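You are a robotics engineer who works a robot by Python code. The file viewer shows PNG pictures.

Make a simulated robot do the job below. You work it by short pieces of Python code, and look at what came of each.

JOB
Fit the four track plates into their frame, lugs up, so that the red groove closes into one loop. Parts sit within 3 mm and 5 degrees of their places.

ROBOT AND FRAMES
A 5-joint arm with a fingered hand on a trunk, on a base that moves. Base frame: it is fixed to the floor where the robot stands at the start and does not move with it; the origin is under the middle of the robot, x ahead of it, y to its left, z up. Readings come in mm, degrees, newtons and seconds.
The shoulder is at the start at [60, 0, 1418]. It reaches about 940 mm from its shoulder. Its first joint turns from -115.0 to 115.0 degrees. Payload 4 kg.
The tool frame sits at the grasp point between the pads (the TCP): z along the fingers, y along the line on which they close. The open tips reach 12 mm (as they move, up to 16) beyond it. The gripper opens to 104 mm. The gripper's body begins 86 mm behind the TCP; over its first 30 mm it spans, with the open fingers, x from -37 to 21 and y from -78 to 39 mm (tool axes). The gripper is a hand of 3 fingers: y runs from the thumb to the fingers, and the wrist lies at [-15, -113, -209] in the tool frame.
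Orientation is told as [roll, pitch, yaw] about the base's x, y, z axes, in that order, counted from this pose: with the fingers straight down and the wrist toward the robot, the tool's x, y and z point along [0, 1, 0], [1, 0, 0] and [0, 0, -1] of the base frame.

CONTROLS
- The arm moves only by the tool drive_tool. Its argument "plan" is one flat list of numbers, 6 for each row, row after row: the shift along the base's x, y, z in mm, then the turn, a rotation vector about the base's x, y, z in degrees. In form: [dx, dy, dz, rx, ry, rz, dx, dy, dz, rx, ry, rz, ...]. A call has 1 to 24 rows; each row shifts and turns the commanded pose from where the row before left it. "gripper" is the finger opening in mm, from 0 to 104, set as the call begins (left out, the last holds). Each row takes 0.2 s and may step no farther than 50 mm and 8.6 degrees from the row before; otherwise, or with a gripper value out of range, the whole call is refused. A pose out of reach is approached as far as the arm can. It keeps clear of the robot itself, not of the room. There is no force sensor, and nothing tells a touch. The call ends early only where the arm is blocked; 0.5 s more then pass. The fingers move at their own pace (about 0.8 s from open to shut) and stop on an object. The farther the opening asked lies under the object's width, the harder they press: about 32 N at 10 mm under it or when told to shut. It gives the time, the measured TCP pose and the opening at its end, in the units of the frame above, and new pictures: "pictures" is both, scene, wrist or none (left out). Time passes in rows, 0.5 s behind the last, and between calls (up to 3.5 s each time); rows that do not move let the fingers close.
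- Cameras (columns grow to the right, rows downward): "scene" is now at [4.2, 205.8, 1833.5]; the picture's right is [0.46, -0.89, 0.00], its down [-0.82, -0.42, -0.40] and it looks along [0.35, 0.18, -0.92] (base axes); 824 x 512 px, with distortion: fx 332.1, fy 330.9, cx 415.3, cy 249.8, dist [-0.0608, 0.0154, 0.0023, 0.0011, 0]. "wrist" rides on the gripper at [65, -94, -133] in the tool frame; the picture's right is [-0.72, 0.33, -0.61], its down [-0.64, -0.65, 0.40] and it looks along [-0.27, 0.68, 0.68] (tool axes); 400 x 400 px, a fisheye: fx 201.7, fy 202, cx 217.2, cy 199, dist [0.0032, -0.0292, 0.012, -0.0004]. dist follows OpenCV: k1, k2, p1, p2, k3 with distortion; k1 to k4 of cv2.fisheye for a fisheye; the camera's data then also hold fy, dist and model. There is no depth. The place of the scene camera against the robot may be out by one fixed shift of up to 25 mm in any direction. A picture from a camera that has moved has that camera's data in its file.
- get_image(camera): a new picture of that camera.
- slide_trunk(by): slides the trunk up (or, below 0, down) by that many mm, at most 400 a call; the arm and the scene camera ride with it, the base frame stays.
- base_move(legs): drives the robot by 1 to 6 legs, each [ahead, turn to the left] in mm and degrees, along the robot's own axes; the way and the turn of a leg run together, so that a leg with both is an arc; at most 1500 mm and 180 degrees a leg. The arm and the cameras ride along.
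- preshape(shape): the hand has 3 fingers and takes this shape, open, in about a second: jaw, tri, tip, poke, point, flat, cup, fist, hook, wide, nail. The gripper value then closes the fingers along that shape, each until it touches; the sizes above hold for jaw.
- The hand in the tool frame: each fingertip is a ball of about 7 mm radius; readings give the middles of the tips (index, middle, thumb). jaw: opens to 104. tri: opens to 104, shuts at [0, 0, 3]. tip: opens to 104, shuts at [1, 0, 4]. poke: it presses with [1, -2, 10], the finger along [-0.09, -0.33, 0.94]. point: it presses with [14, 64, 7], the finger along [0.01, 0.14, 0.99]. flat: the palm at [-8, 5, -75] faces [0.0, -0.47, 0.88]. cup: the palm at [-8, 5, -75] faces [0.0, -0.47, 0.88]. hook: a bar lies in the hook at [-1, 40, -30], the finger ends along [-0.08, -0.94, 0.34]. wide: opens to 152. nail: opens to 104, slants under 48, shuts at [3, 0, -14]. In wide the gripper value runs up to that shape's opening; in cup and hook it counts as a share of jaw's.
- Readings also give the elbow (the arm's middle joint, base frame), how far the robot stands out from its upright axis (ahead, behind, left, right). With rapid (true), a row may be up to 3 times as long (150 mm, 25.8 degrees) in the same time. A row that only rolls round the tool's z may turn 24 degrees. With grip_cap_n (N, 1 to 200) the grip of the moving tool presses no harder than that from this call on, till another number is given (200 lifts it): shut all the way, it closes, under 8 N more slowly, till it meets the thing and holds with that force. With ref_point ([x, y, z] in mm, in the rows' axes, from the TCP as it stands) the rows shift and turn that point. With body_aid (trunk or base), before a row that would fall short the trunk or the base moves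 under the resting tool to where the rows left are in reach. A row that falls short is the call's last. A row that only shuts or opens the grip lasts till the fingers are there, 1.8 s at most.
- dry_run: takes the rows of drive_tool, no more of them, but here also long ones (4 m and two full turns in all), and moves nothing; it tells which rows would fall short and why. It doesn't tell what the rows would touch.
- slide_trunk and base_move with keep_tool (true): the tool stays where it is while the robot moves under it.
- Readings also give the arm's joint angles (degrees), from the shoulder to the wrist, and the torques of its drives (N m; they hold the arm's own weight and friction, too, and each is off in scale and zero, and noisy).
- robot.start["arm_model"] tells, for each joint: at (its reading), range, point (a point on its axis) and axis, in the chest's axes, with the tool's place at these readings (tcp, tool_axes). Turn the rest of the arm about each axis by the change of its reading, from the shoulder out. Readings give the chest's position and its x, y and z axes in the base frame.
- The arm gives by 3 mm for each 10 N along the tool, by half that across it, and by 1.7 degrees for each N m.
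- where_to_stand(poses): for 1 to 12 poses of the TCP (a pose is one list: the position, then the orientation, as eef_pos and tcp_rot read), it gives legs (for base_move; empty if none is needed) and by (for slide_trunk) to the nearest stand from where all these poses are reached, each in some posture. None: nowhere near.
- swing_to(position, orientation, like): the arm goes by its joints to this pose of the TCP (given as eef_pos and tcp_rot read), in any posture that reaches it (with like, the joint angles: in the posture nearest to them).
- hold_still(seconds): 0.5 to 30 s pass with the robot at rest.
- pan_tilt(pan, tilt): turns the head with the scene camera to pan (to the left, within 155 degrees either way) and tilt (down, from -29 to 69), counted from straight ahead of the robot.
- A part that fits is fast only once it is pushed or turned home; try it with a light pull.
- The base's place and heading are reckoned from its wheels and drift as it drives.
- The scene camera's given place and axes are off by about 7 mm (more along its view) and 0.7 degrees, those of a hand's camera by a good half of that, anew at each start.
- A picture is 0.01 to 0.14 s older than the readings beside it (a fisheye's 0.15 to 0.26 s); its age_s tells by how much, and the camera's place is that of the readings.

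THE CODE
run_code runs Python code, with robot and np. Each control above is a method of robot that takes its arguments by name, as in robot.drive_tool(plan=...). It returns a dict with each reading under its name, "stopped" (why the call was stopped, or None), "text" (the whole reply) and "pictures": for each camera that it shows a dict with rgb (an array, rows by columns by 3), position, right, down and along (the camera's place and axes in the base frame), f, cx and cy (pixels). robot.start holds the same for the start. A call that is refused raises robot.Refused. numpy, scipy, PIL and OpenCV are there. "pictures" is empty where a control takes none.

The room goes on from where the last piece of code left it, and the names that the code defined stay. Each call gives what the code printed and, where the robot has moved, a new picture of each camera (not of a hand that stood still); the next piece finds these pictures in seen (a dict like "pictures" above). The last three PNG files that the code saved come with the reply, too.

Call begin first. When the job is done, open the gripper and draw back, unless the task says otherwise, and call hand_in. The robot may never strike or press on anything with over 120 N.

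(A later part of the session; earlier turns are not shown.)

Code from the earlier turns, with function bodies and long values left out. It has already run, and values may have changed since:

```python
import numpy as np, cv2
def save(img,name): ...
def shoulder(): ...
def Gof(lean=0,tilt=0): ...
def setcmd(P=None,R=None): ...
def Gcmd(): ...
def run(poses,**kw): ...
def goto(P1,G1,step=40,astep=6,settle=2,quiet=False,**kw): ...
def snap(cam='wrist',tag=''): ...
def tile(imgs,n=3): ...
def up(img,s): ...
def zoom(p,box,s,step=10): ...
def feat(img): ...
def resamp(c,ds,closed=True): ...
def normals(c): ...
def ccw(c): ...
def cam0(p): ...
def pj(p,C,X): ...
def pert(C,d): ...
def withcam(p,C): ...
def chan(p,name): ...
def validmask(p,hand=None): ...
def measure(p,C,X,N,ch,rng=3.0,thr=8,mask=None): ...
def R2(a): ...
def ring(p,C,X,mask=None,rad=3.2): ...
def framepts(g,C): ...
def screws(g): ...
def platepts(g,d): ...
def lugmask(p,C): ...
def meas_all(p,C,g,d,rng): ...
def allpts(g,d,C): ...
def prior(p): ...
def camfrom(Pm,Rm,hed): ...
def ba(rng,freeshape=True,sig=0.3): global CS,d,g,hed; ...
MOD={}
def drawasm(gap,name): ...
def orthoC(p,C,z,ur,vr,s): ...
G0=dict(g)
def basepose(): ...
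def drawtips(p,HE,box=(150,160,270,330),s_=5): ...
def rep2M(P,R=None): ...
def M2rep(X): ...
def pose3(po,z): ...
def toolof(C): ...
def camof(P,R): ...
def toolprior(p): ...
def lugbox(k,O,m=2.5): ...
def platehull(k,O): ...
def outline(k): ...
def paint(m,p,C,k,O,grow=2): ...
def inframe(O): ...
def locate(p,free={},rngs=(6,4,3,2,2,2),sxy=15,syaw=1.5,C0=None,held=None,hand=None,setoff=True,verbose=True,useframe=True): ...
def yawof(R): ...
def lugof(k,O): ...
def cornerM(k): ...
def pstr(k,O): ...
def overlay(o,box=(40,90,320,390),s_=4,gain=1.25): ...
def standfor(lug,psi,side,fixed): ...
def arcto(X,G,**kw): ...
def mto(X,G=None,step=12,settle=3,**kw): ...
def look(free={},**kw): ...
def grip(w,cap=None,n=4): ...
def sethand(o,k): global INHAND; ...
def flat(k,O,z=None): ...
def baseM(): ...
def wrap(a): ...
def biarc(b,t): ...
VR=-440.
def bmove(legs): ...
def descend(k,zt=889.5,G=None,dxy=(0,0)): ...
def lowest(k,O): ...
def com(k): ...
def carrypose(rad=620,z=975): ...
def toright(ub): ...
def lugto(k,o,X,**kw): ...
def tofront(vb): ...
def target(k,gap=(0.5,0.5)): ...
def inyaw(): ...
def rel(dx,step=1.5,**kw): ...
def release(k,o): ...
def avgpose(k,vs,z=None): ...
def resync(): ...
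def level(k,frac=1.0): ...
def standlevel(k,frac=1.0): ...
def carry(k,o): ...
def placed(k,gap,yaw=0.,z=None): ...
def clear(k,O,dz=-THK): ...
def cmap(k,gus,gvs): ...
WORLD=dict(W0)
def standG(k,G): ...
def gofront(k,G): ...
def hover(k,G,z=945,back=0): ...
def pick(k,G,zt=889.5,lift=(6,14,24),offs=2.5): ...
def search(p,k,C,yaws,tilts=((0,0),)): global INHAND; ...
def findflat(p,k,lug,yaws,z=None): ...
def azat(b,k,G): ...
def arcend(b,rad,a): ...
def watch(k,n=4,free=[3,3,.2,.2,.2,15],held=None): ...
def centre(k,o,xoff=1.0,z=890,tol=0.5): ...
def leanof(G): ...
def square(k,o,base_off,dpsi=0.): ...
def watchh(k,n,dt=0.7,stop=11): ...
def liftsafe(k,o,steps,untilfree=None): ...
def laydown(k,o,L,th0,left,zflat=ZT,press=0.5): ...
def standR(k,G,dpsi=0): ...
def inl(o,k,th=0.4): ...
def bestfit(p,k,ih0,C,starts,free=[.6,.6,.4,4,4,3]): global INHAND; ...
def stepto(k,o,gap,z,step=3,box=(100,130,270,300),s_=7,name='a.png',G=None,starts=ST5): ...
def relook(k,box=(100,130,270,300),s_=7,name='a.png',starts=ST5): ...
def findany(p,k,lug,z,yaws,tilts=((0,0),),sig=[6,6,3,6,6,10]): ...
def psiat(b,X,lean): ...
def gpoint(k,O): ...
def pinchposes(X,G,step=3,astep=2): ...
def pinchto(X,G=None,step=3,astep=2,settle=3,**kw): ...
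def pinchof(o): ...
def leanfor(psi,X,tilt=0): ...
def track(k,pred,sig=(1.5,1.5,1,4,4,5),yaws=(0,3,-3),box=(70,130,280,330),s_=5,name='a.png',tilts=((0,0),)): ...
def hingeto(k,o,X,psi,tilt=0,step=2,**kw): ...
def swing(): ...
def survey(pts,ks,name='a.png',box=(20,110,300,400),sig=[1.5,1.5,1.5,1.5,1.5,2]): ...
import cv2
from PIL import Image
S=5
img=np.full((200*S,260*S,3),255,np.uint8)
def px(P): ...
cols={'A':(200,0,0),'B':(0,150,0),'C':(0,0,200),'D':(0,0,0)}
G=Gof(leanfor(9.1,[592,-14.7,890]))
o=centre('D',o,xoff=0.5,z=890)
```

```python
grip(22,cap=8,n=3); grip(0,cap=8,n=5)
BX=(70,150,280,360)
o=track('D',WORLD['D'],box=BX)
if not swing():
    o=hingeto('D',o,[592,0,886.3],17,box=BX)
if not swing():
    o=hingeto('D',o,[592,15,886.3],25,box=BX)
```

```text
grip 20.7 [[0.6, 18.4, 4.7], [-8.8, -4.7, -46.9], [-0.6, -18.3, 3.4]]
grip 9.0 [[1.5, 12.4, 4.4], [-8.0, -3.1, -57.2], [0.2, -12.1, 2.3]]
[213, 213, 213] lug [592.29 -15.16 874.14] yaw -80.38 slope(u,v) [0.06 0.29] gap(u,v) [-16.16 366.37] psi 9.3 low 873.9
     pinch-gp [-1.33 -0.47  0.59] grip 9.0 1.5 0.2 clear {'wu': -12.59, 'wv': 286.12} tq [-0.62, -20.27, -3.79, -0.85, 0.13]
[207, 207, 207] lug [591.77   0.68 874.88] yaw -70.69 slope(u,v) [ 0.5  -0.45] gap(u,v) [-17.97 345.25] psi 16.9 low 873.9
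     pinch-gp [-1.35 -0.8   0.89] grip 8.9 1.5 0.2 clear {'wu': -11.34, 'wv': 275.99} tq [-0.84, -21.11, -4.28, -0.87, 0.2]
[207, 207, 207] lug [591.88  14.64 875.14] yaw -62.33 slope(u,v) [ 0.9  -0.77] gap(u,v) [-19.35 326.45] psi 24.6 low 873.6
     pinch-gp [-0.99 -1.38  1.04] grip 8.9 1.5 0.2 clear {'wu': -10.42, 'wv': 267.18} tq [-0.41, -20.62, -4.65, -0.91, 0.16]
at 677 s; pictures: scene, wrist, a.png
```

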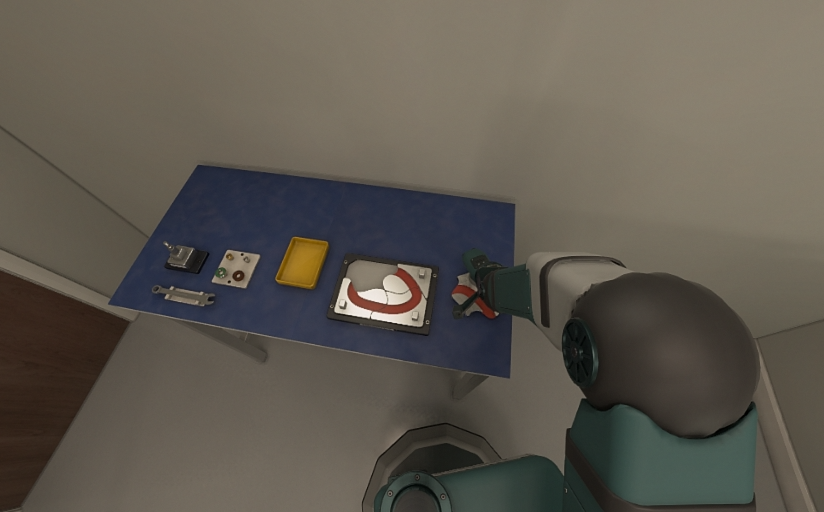

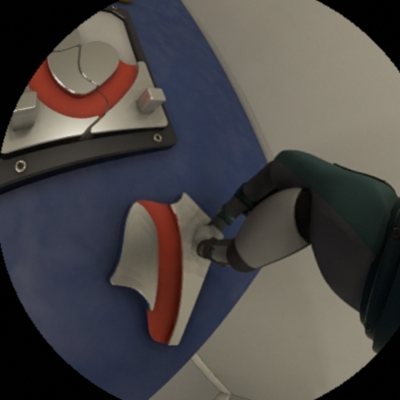

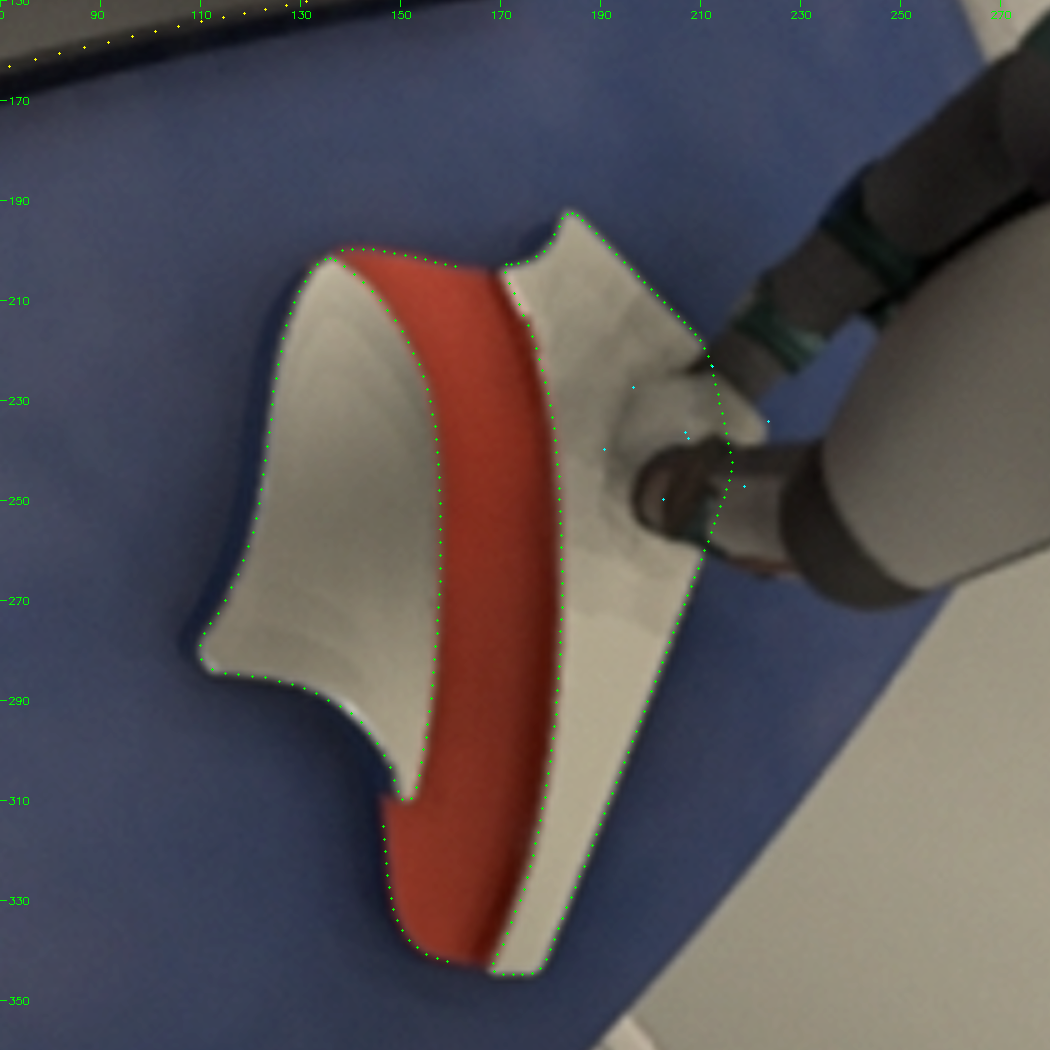

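```python
o=hingeto('D',o,[592,30,886.3],32,box=BX)
if not swing():
    o=hingeto('D',o,[592,42,886.3],38,box=BX)
print('lean',leanof(Gcmd()))
grip(22,n=3); grip(40,n=3)
WORLD['D']=flat('D',WORLD['D'])
rel([0,0,45],step=8)
o=look({'D':[3,3,.2,.1,.1,4]},sxy=4,syaw=.6); WORLD['D']=flat('D',o['O']['D'])
save(overlay(o,(0,0,400,400),3),'a.png')
for ub in(300,350,400,450,500,530):
    b=np.array([ub,VR,0.]); print(ub,[round(psiat(b,[592,42,890],l),1) for l in(20,10,0,-10,-20)],[round(psiat(b,[585,307,890],l),1) for l in(20,10,0,-10,-20)])
print(toright(330))
```

```text
[201, 201, 201] lug [592.57  30.83 874.66] yaw -54.85 slope(u,v) [ 1.1  -0.53] gap(u,v) [-20.56 305.82] psi 32.2 low 872.9
     pinch-gp [-0.91 -1.58  1.31] grip 8.9 1.5 1.5 clear {'wu': -9.94, 'wv': 256.35} tq [-0.33, -20.63, -4.31, -0.79, 0.16]
[206, 206, 206] lug [591.3   42.56 874.36] yaw -49.33 slope(u,v) [ 1.08 -0.33] gap(u,v) [-19.3  290.78] psi 38.3 low 872.7
     pinch-gp [-0.63 -1.87  1.46] grip 8.9 1.5 1.5 clear {'wu': -7.57, 'wv': 248.07} tq [-0.64, -20.64, -4.12, -0.87, 0.16]
lean -21.03283160857763
grip 20.8 [[0.0, 17.7, 4.2], [-9.7, -4.2, -47.7], [-0.5, -18.7, 2.4]]
grip 37.5 [[-0.7, 26.6, 4.2], [-8.9, -3.3, -47.9], [0.0, -27.7, 2.5]]
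  fit {None: (123, 0.32), 'A': (233, 0.23), 'B': (109, 0.17), 'C': (210, 0.31), 'D': (272, 0.13)}
  tool M [590.47  38.89 937.04] psi 38.24 zaxis [ 0.22 -0.28 -0.94] vs prior [ 0.08 -3.56  1.88] [ 0.21 -0.17  0.14] sd [0.32 0.24 0.31 0.06 0.1  0.07]
   D lug [590.65  41.65 874.77] yaw -49.61 slope(u,v) [0.02 0.01] gap(u,v) [-18.66 291.88] sd [0.24 0.19 0.18 0.09 0.09 0.14]
300 [np.float64(36.6), np.float64(48.7), np.float64(62.7), np.float64(76.8), np.float64(89.3)] [np.float64(46.5), np.float64(58.5), np.float64(72.1), np.float64(85.9), np.float64(98.0)]
350 [np.float64(41.4), np.float64(53.6), np.float64(67.6), np.float64(81.8), np.float64(94.3)] [np.float64(50.1), np.float64(62.0), np.float64(75.7), np.float64(89.5), np.float64(101.6)]
400 [np.float64(46.7), np.float64(58.9), np.float64(73.0), np.float64(87.1), np.float64(99.7)] [np.float64(53.7), np.float64(65.7), np.float64(79.4), np.float64(93.1), np.float64(105.3)]
450 [np.float64(52.3), np.float64(64.5), np.float64(78.6), np.float64(92.8), np.float64(105.4)] [np.float64(57.5), np.float64(69.4), np.float64(83.1), np.float64(96.9), np.float64(109.1)]
500 [np.float64(58.1), np.float64(70.3), np.float64(84.4), np.float64(98.6), np.float64(111.2)] [np.float64(61.3), np.float64(73.2), np.float64(86.9), np.float64(100.7), np.float64(112.9)]
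530 [np.float64(61.7), np.float64(73.9), np.float64(88.0), np.float64(102.2), np.float64(114.8)] [np.float64(63.6), np.float64(75.5), np.float64(89.2), np.float64(103.0), np.float64(115.2)]
[[766.8490214437195, 70.65470956329628], [-270.7834437780007, 0.0]]
at 687 s; pictures: scene, wrist, a.png
```

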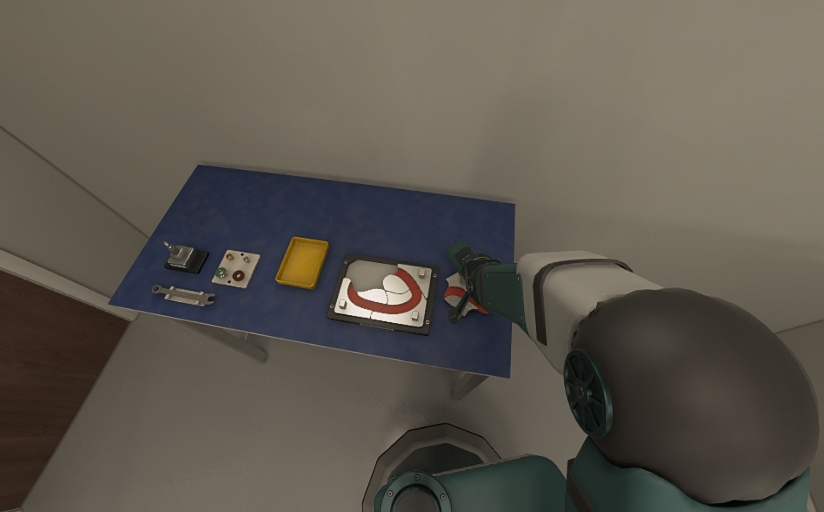

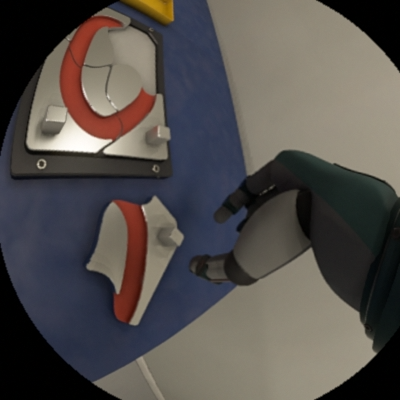

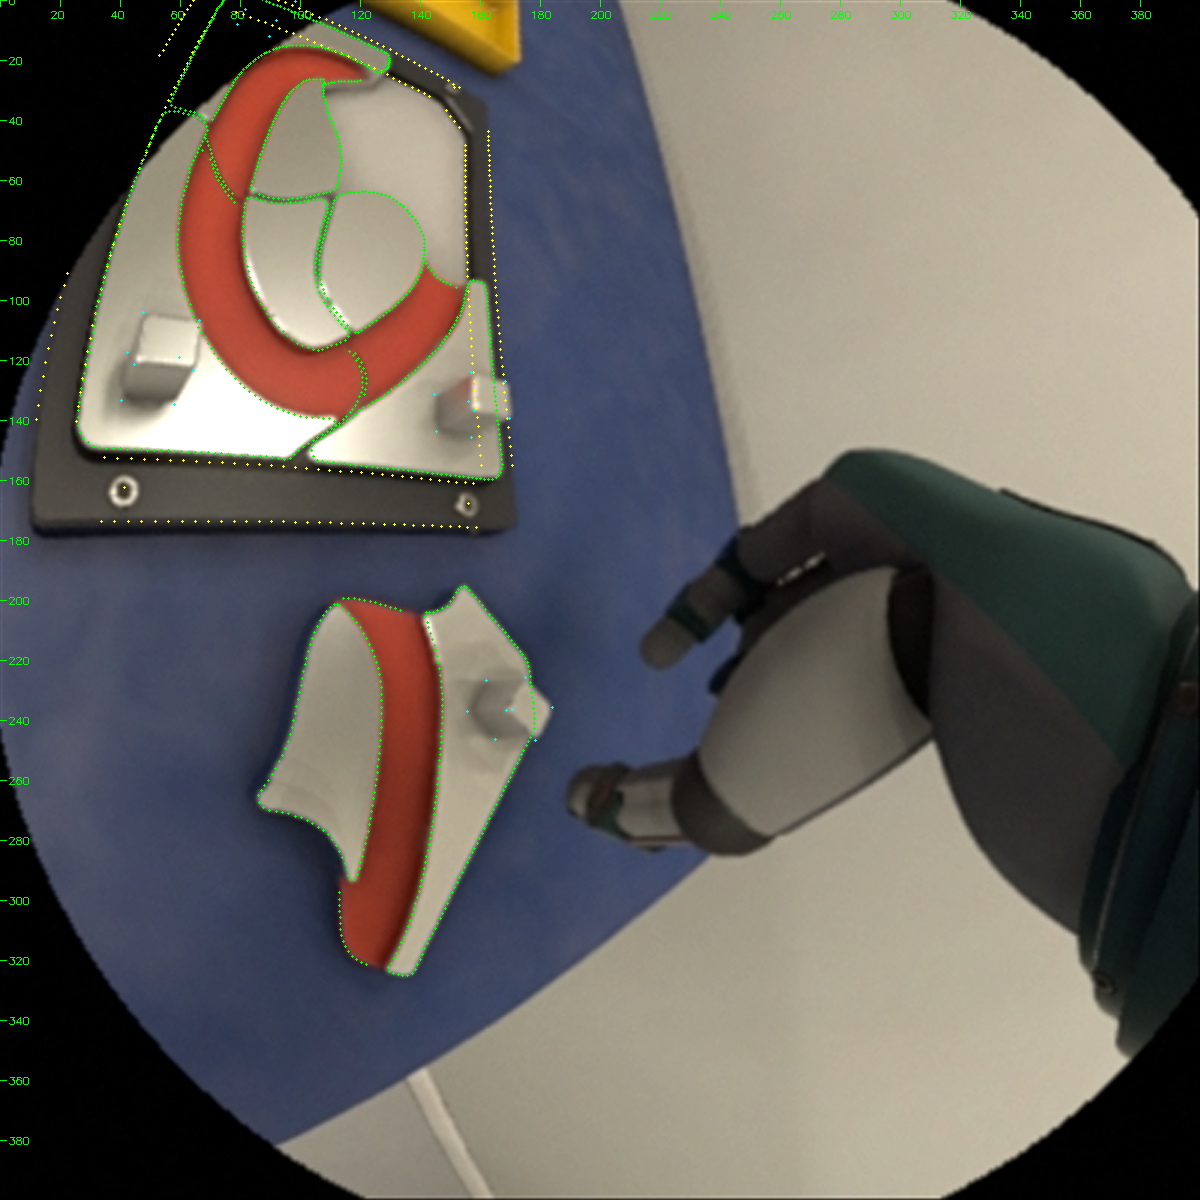

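```python
rel([0,0,40],step=10)
arcto(carrypose(600),Gof(),step=20,pictures='none')
b=baseM(); print(b)
bmove([[0.,float(-90-b[2])]])
b=baseM()
bmove([[float(b[1]+108),0.]])
print(toright(325))
```

```text
t 690.3 T [612.28 159.98 971.8 ] yaz 20.30 rpy [0.1, 0.1, 43.3] grip 37.5 q [-90.1, 41.1, 103.6, -1.7, 0.2] stopped None
[ 14.04 -24.14 -70.65]
base M [ 10.14 -27.22 -90.05] stopped None cmd-vs-read [-0.93 -2.01  2.5 ] stands [286.0, 286.0, 651.0, 326.0]
base M [  11.12 -100.59  -90.05] stopped None cmd-vs-read [-0.27  0.08  3.2 ] stands [286.0, 286.0, 651.0, 326.0]
[[532.9596253866948, 90.05470956329629], [-25.206805423229355, 0.0]]
at 693 s; pictures: scene, wrist
```

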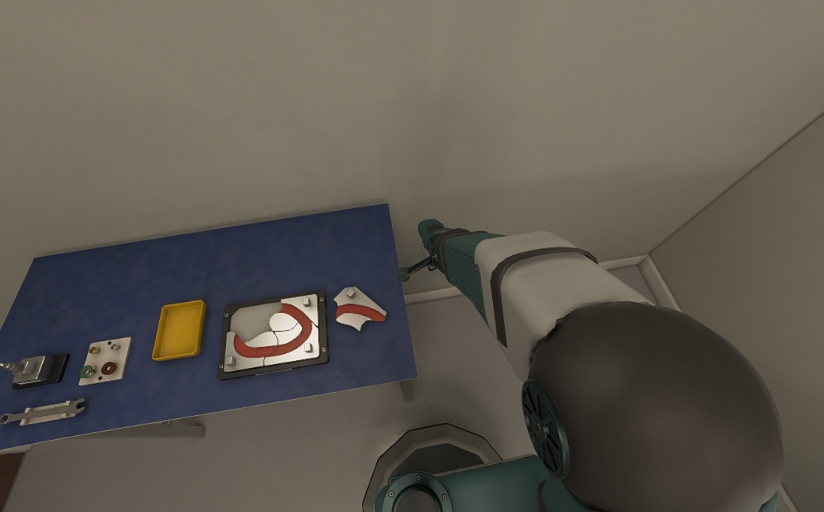

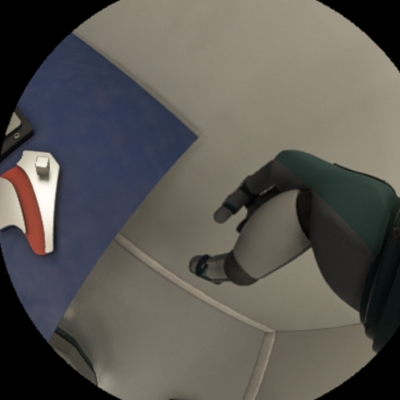

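```python
bmove(toright(325)[:1])
o=look(sxy=20,syaw=2,rngs=(16,14,12,10,8,6,4,3,2,2)); print('base',baseM())
save(overlay(o,(0,0,400,400),3),'a.png')
print(leanfor(40.4,[590.6,41.6,890]),leanfor(88,[590.6,50,890]))
```

```text
base M [ 355.66 -439.35    0.55] stopped None cmd-vs-read [ 0.23 -0.02  4.3 ] stands [286.0, 286.0, 651.0, 326.0]
  fit {None: (56, 0.53), 'A': (122, 0.24), 'B': (7, 0.74), 'C': (165, 0.14), 'D': (190, 0.14)}
  tool M [394.17 155.31 971.84] psi 90.88 zaxis [-0.  0. -1.] vs prior [ 0.37 -5.58  0.24] [ 0.13 -0.08  0.33] sd [0.63 0.88 0.7  0.13 0.13 0.11]
base [ 359.05 -444.45    0.87]
22.193666229691484 -13.489662848761348
at 698 s; pictures: scene, wrist, a.png
```

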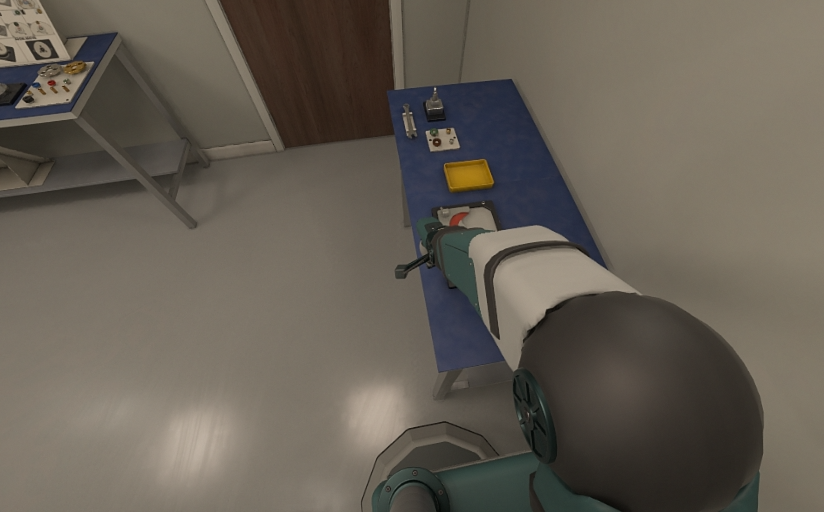

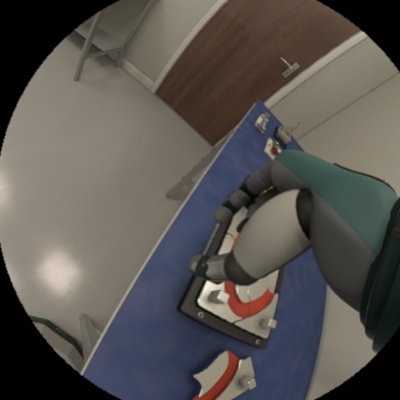

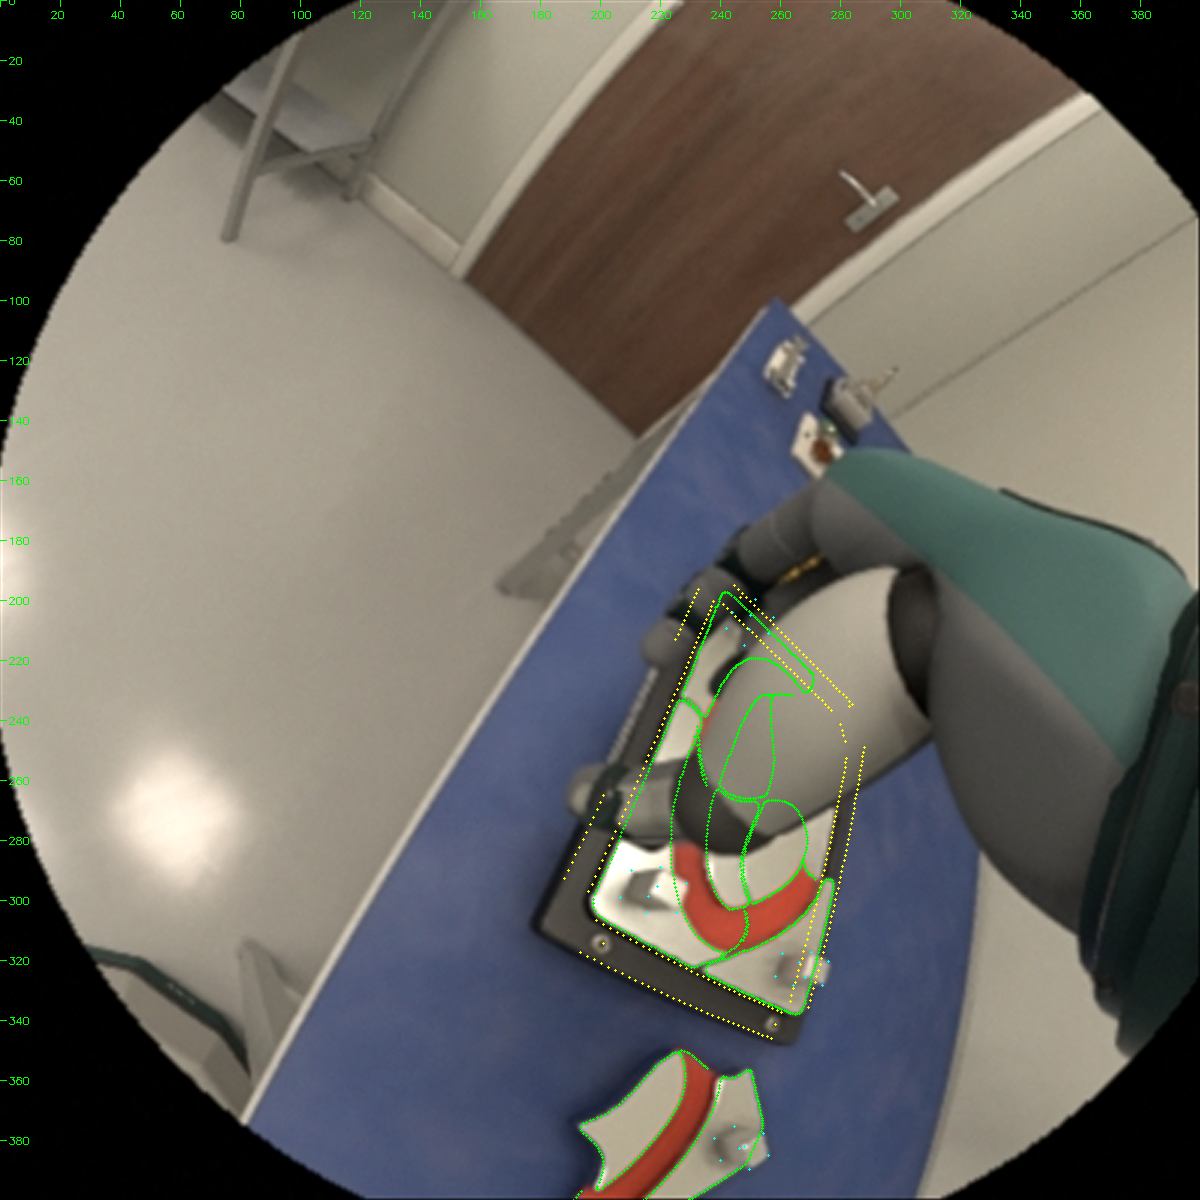

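```python
bmove([[-35.,0.]]); resync()
l=leanfor(40.4,[590.6,41.6,890]); print(l,leanfor(89,[590.6,50,890]))
G=Gof(l)
o=hover('D',G,z=950)
o=look({'D':[3,3,.2,.1,.1,3]},sxy=4,syaw=.6)
save(overlay(o,(0,0,400,400),3),'a.png')
```

```text
base M [ 324.39 -445.27    0.87] stopped None cmd-vs-read [0.8  1.57 2.4 ] stands [286.0, 286.0, 651.0, 326.0]
t 699.8 T [376.28 183.68 972.2 ] yaz 91.70 rpy [0.0, 0.0, 114.7] grip 37.7 q [-90.1, 41.3, 103.5, -1.8, 0.1] stopped None
   err [-0.77 -0.53 -0.96] [0.   0.   0.02]
18.967094218516603 -17.108292304340686
t 702.7 T [610.73  72.64 950.1 ] yaz 41.00 rpy [19.0, -0.3, 64.0] grip 37.7 q [-62.7, 37.7, 122.9, -21.8, 29.7] stopped None
  fit {None: (152, 0.26), 'A': (275, 0.2), 'B': (250, 0.16), 'C': (233, 0.17), 'D': (264, 0.15)}
  tool M [590.21  41.4  950.19] psi 40.26 zaxis [-0.21  0.25 -0.95] vs prior [-0.87  0.26  0.9 ] [-0.03 -0.16 -0.08] sd [0.46 0.25 0.29 0.06 0.12 0.03]
base [ 322.75 -444.86    0.73] want psi 40.22647389467642
  fit {None: (151, 0.24), 'A': (276, 0.19), 'B': (247, 0.17), 'C': (231, 0.14), 'D': (265, 0.13)}
  tool M [590.68  41.01 950.49] psi 40.40 zaxis [-0.21  0.25 -0.95] vs prior [ 0.43 -0.25  1.11] [-0.04 -0.09  0.2 ] sd [0.54 0.28 0.33 0.07 0.12 0.07]
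   D lug [591.12  41.06 874.84] yaw -49.60 slope(u,v) [-0.   -0.01] gap(u,v) [-19.13 292.45] sd [0.23 0.22 0.18 0.1  0.1  0.13]
at 704 s; pictures: scene, wrist, a.png
```

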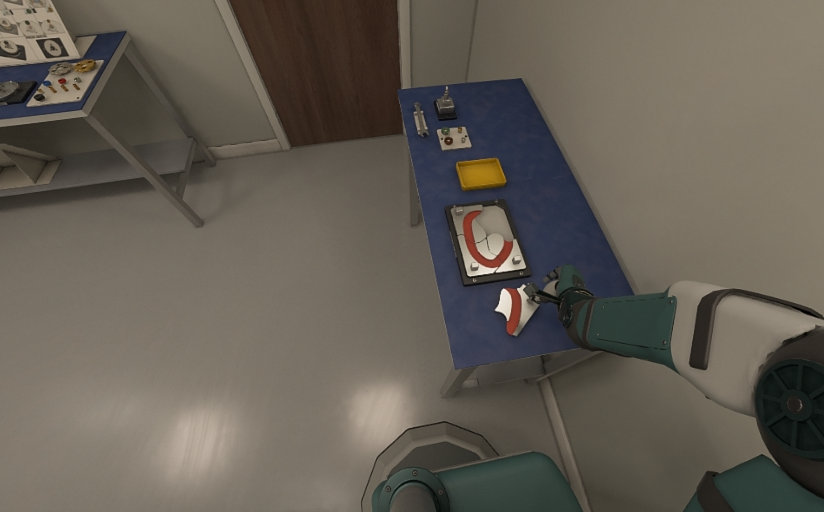

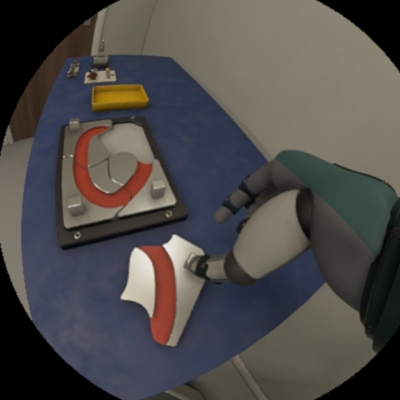

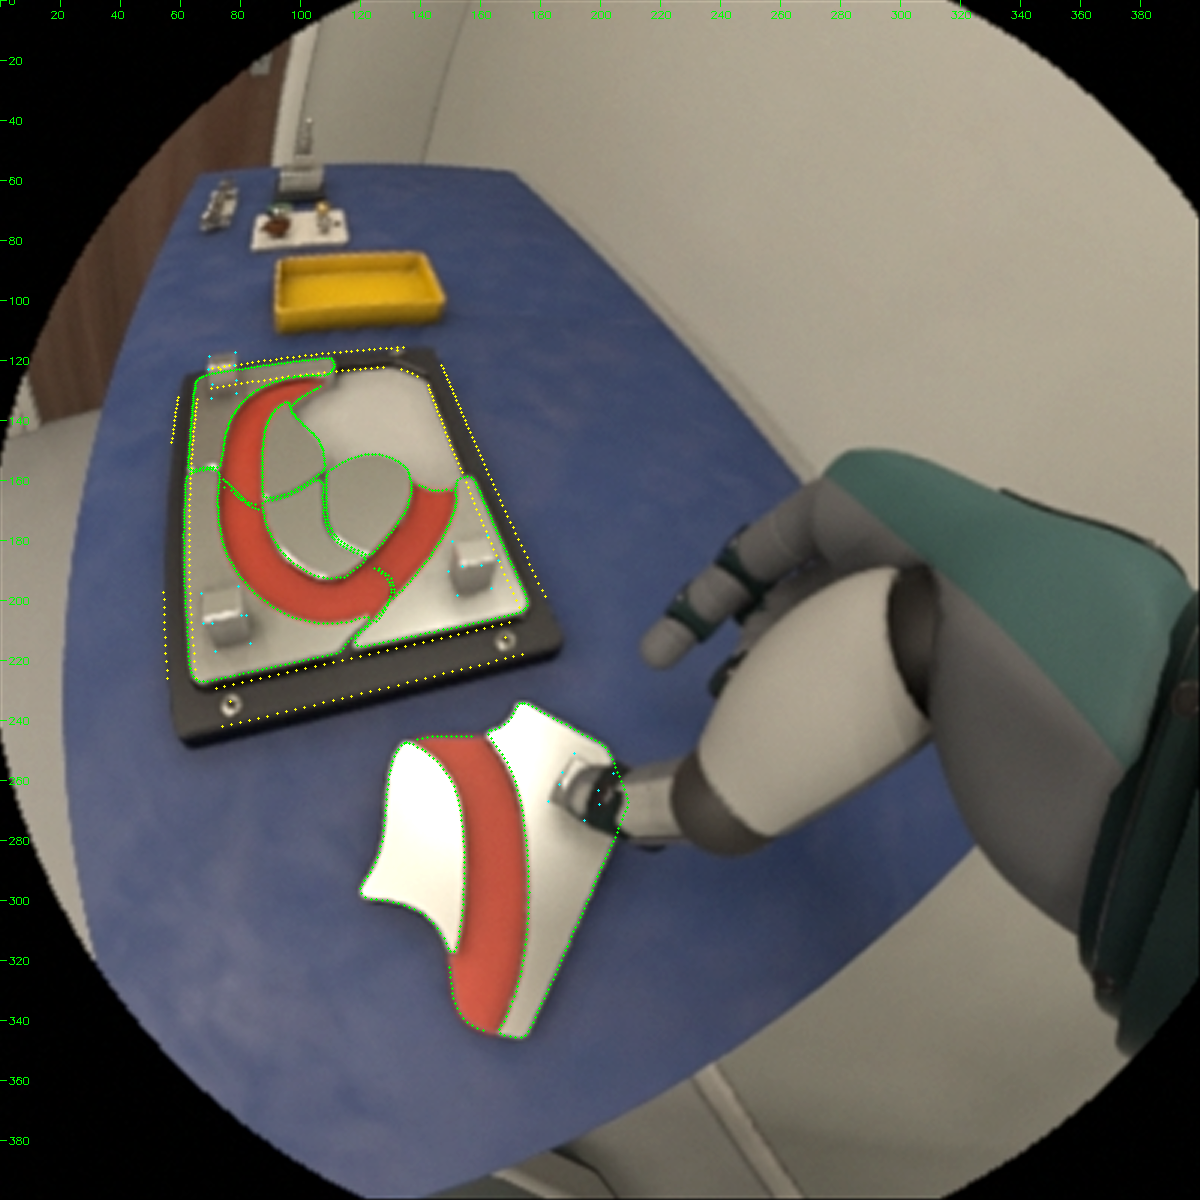

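```python
WORLD['D']=flat('D',o['O']['D'])
def pinchdown(k,dz=0.5,G=None,xoff=0.,tol=0.55):
    g=gpoint(k,WORLD[k])+[0,0,dz]
    for h in(25,10,0):
        pinchto(g+[0,0,h],G,step=8); o=look(sxy=3,syaw=.4,verbose=False); e=pinchof(o)-g-[0,0,h]; print('  h',h,'err',e,'psi %.2f'%o['psi'])
    return pinchfix(k,o,dz,xoff,tol)
def pinchfix(k,o,dz=0.5,xoff=0.,tol=0.55):
    for i in range(5):
        x=o['tool'][1][:,0].copy(); x[2]=0; x/=np.linalg.norm(x)
        g=gpoint(k,WORLD[k])+[0,0,dz]+x*xoff; e=pinchof(o)-g; print('  fix err',e,'psi %.2f'%o['psi'])
        if np.abs(e[:2]).max()<tol and abs(e[2])<0.9: break
        pinchto(g+0.3*e,step=5); o=look(sxy=1.5,syaw=.4,verbose=False)
    return o
o=pinchdown('D')
save(overlay(o,(130,150,280,300),7),'a.png')
```

```text
h 25 err [-0.99 -0.41  0.4 ] psi 40.16
  h 10 err [ 0.36  0.28 -0.17] psi 40.13
  h 0 err [-0.01 -0.06  0.79] psi 40.13
  fix err [-0.01 -0.06  0.79] psi 40.13
at 709 s; pictures: scene, wrist, a.png
```

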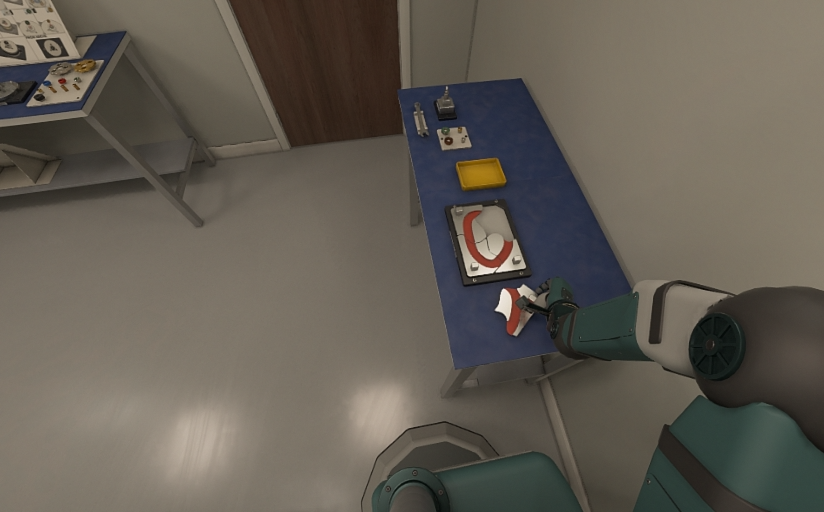

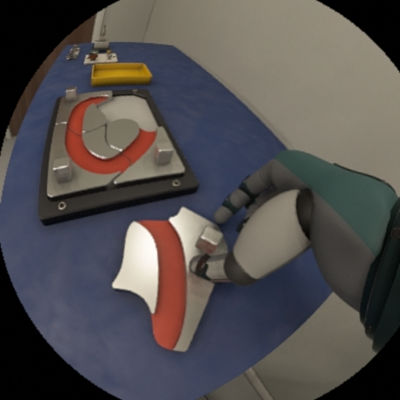

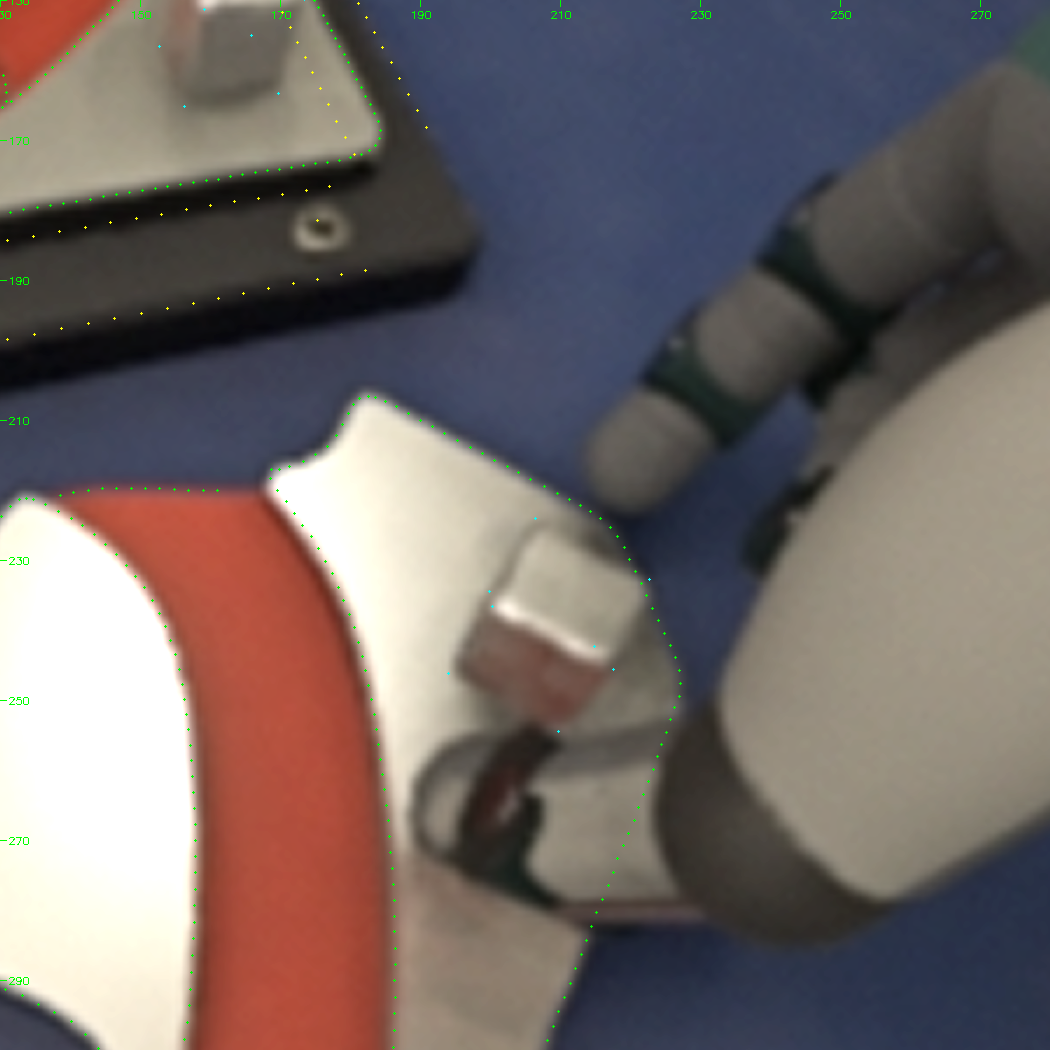

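```python
grip(22,cap=8,n=3); grip(0,cap=8,n=5)
o=track('D',WORLD['D'],box=BX)
for psi in(50,60,70,80,90):
    if swing(): print('SWING'); break
    o=hingeto('D',o,[591,42,886.2],psi,box=BX)
    if abs(wrap(yawof(o['O']['D'][1])+90-o['psi']))>7 or o['score']<150: print('off'); break
print('lean',leanof(Gcmd()))
```

```text
grip 21.9 [[0.2, 18.2, 3.8], [-8.9, -3.3, -47.9], [0.4, -18.6, 2.8]]
grip 7.0 [[0.9, 9.8, 4.3], [-7.9, -2.5, -55.9], [0.5, -13.0, 3.3]]
[223, 223, 223] lug [591.1  41.1 874. ] yaw -49.46 slope(u,v) [-0.05  0.07] gap(u,v) [-19.11 292.33] psi 40.1 low 874.0
     pinch-gp [ 0.01 -0.19  1.23] grip 7.0 0.9 0.5 clear {'wu': -7.19, 'wv': 249.45} tq [-0.56, -19.07, -3.32, -0.93, 0.2]
[204, 204, 204] lug [590.59  41.88 874.51] yaw -42.72 slope(u,v) [ 0.73 -0.18] gap(u,v) [-18.24 287.53] psi 49.6 low 873.5
     pinch-gp [ 0.31 -0.49  1.31] grip 7.0 0.9 1.2 clear {'wu': -6.15, 'wv': 249.43} tq [-0.41, -19.23, -3.8, -0.9, 0.17]
[179, 179, 179] lug [591.83  41.93 876.47] yaw -32.87 slope(u,v) [ 2.21 -0.73] gap(u,v) [-18.07 281.73] psi 60.0 low 873.6
     pinch-gp [ 0.55 -0.59  1.41] grip 6.6 0.9 1.2 clear {'wu': -8.23, 'wv': 251.58} tq [-0.71, -19.44, -3.71, -0.9, 0.16]
[177, 177, 177] lug [590.5   42.1  875.49] yaw -21.85 slope(u,v) [ 1.1  -0.26] gap(u,v) [-14.08 275.55] psi 69.8 low 874.1
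     pinch-gp [ 0.55 -0.35  1.1 ] grip 7.8 0.9 0.4 clear {'wu': -6.88, 'wv': 255.02} tq [-0.47, -19.22, -3.47, -0.81, 0.12]
[169, 169, 169] lug [590.51  40.68 874.54] yaw -16.72 slope(u,v) [ 0.52 -0.05] gap(u,v) [-12.47 274.37] psi 80.1 low 873.9
     pinch-gp [ 1.53 -0.37  0.97] grip 7.4 0.9 0.8 clear {'wu': -6.73, 'wv': 258.56} tq [-0.89, -19.0, -3.31, -0.73, 0.12]
[153, 153, 153] lug [590.94  43.25 875.61] yaw -3.75 slope(u,v) [0.89 0.03] gap(u,v) [ -7.8  265.96] psi 90.3 low 874.5
     pinch-gp [ 1.73 -0.14  1.03] grip 8.4 0.9 0.0 clear {'wu': -6.5, 'wv': 262.47} tq [-0.29, -19.74, -3.55, -0.89, 0.09]
lean -18.62752049340158
at 727 s; pictures: scene, wrist, a.png
```

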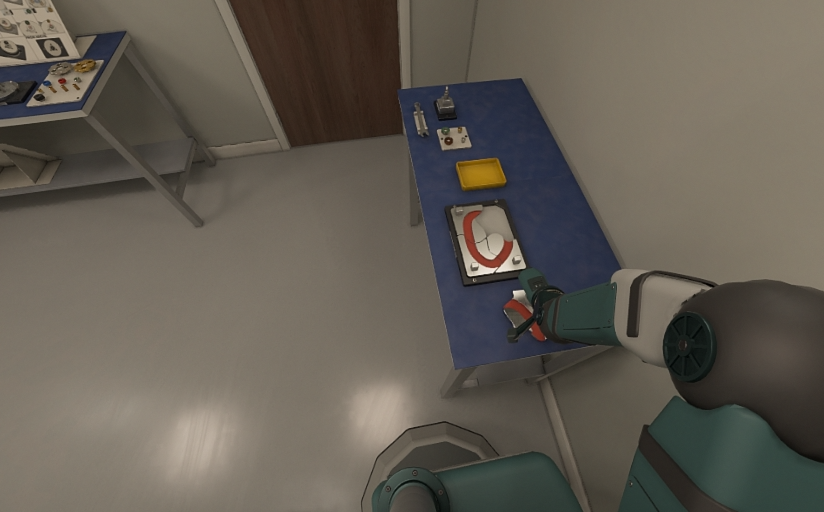

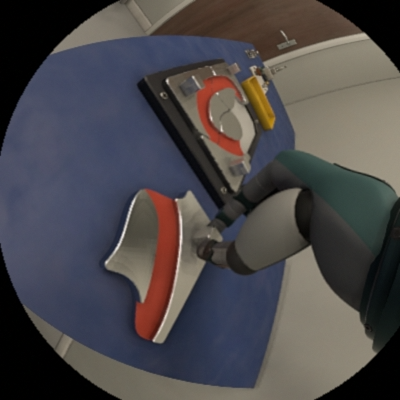

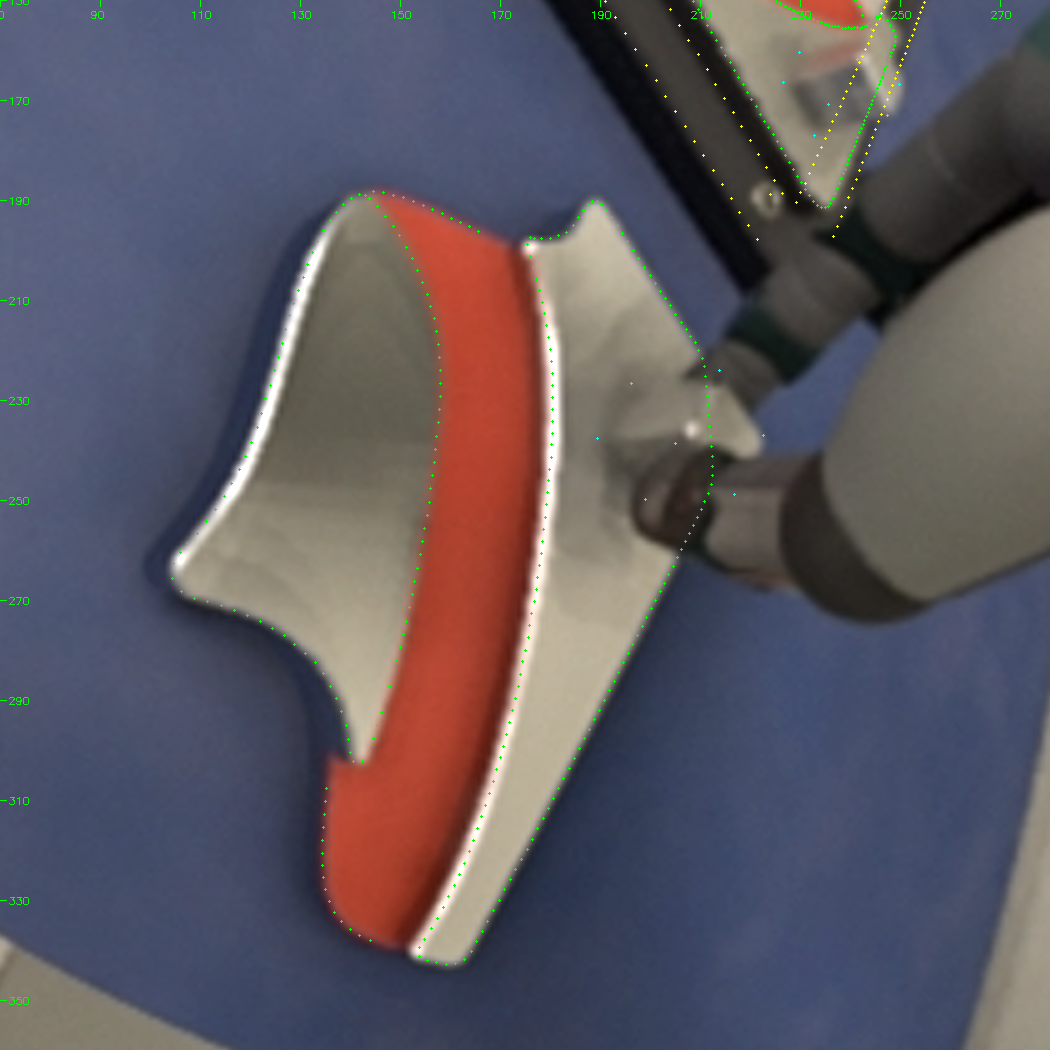

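```python
grip(22,n=3); grip(40,n=3)
WORLD['D']=flat('D',WORLD['D'])
rel([0,0,45],step=8)
o=look({'D':[3,3,.2,.1,.1,4]},sxy=4,syaw=.6); WORLD['D']=flat('D',o['O']['D'])
rel([0,0,40],step=10)
arcto(carrypose(500),Gof(),step=20,pictures='none')
b=baseM(); bmove([[float(500-b[0]),0.]]); resync()
psi=wrap(yawof(WORLD['D'][1])+90); l=leanfor(psi,lugof('D',WORLD['D'])); print(psi,l,leanfor(90,[585,307,892]))
o=hover('D',Gof(l),z=950)
o=look({'D':[3,3,.2,.1,.1,3]},sxy=4,syaw=.6)
save(overlay(o,(0,0,400,400),3),'a.png')
```

```text
grip 21.7 [[0.3, 18.9, 3.7], [-8.8, -4.6, -48.5], [0.1, -19.5, 3.2]]
grip 38.4 [[0.3, 26.6, 4.0], [-9.6, -4.4, -47.6], [0.1, -28.2, 3.2]]
  fit {None: (142, 0.32), 'A': (226, 0.28), 'B': (5, 0.23), 'C': (159, 0.19), 'D': (260, 0.19)}
  tool M [592.42  42.63 937.11] psi 90.19 zaxis [ 0.32  0.01 -0.95] vs prior [ 1.11 -1.49  0.93] [0.35 0.04 0.01] sd [0.66 0.43 0.37 0.08 0.12 0.13]
   D lug [590.67  42.75 874.9 ] yaw -3.94 slope(u,v) [ 0.04 -0.02] gap(u,v) [ -7.62 266.53] sd [0.36 0.29 0.18 0.09 0.1  0.17]
t 737.5 T [380.68  82.19 972.7 ] yaz 91.60 rpy [0.0, 0.0, 114.6] grip 38.4 q [-89.9, 30.9, 124.8, -12.7, 0.0] stopped None
base M [ 501.05 -449.46    0.87] stopped None cmd-vs-read [-0.1   0.49  2.5 ] stands [286.0, 286.0, 551.0, 326.0]
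t 740.1 T [556.53  88.26 973.4 ] yaz 91.70 rpy [0.0, 0.0, 114.7] grip 38.4 q [-90.0, 30.9, 124.7, -12.7, 0.0] stopped None
   err [ 0.22 -0.14 -1.  ] [ 0.   -0.   -0.17]
85.89812515280721 -0.8963196964655313 -2.1835874168480007
t 741.2 T [608.86  75.39 947.6 ] yaz 87.00 rpy [-0.9, 0.3, 110.0] grip 38.4 q [-84.0, 34.2, 126.3, -17.2, -1.5] stopped None
  fit {None: (136, 0.32), 'A': (262, 0.21), 'B': (131, 0.2), 'C': (220, 0.18), 'D': (275, 0.15)}
  tool M [592.82  43.11 947.21] psi 86.01 zaxis [ 0.01 -0.   -1.  ] vs prior [ 3.23  0.69 -2.36] [0.02 0.03 0.02] sd [0.45 0.25 0.31 0.07 0.12 0.03]
base [ 504.12 -449.27    0.98] want psi 85.89812515280721
  fit {None: (145, 0.34), 'A': (270, 0.23), 'B': (130, 0.18), 'C': (221, 0.16), 'D': (274, 0.11)}
  tool M [593.1   43.95 947.17] psi 86.11 zaxis [ 0.02 -0.   -1.  ] vs prior [1.3  1.26 0.4 ] [-0.01  0.    0.02] sd [0.63 0.36 0.36 0.08 0.12 0.1 ]
   D lug [591.16  43.35 874.86] yaw -4.08 slope(u,v) [ 0.01 -0.01] gap(u,v) [ -8.17 265.98] sd [0.3  0.26 0.19 0.1  0.1  0.15]
at 742 s; pictures: scene, wrist, a.png
```

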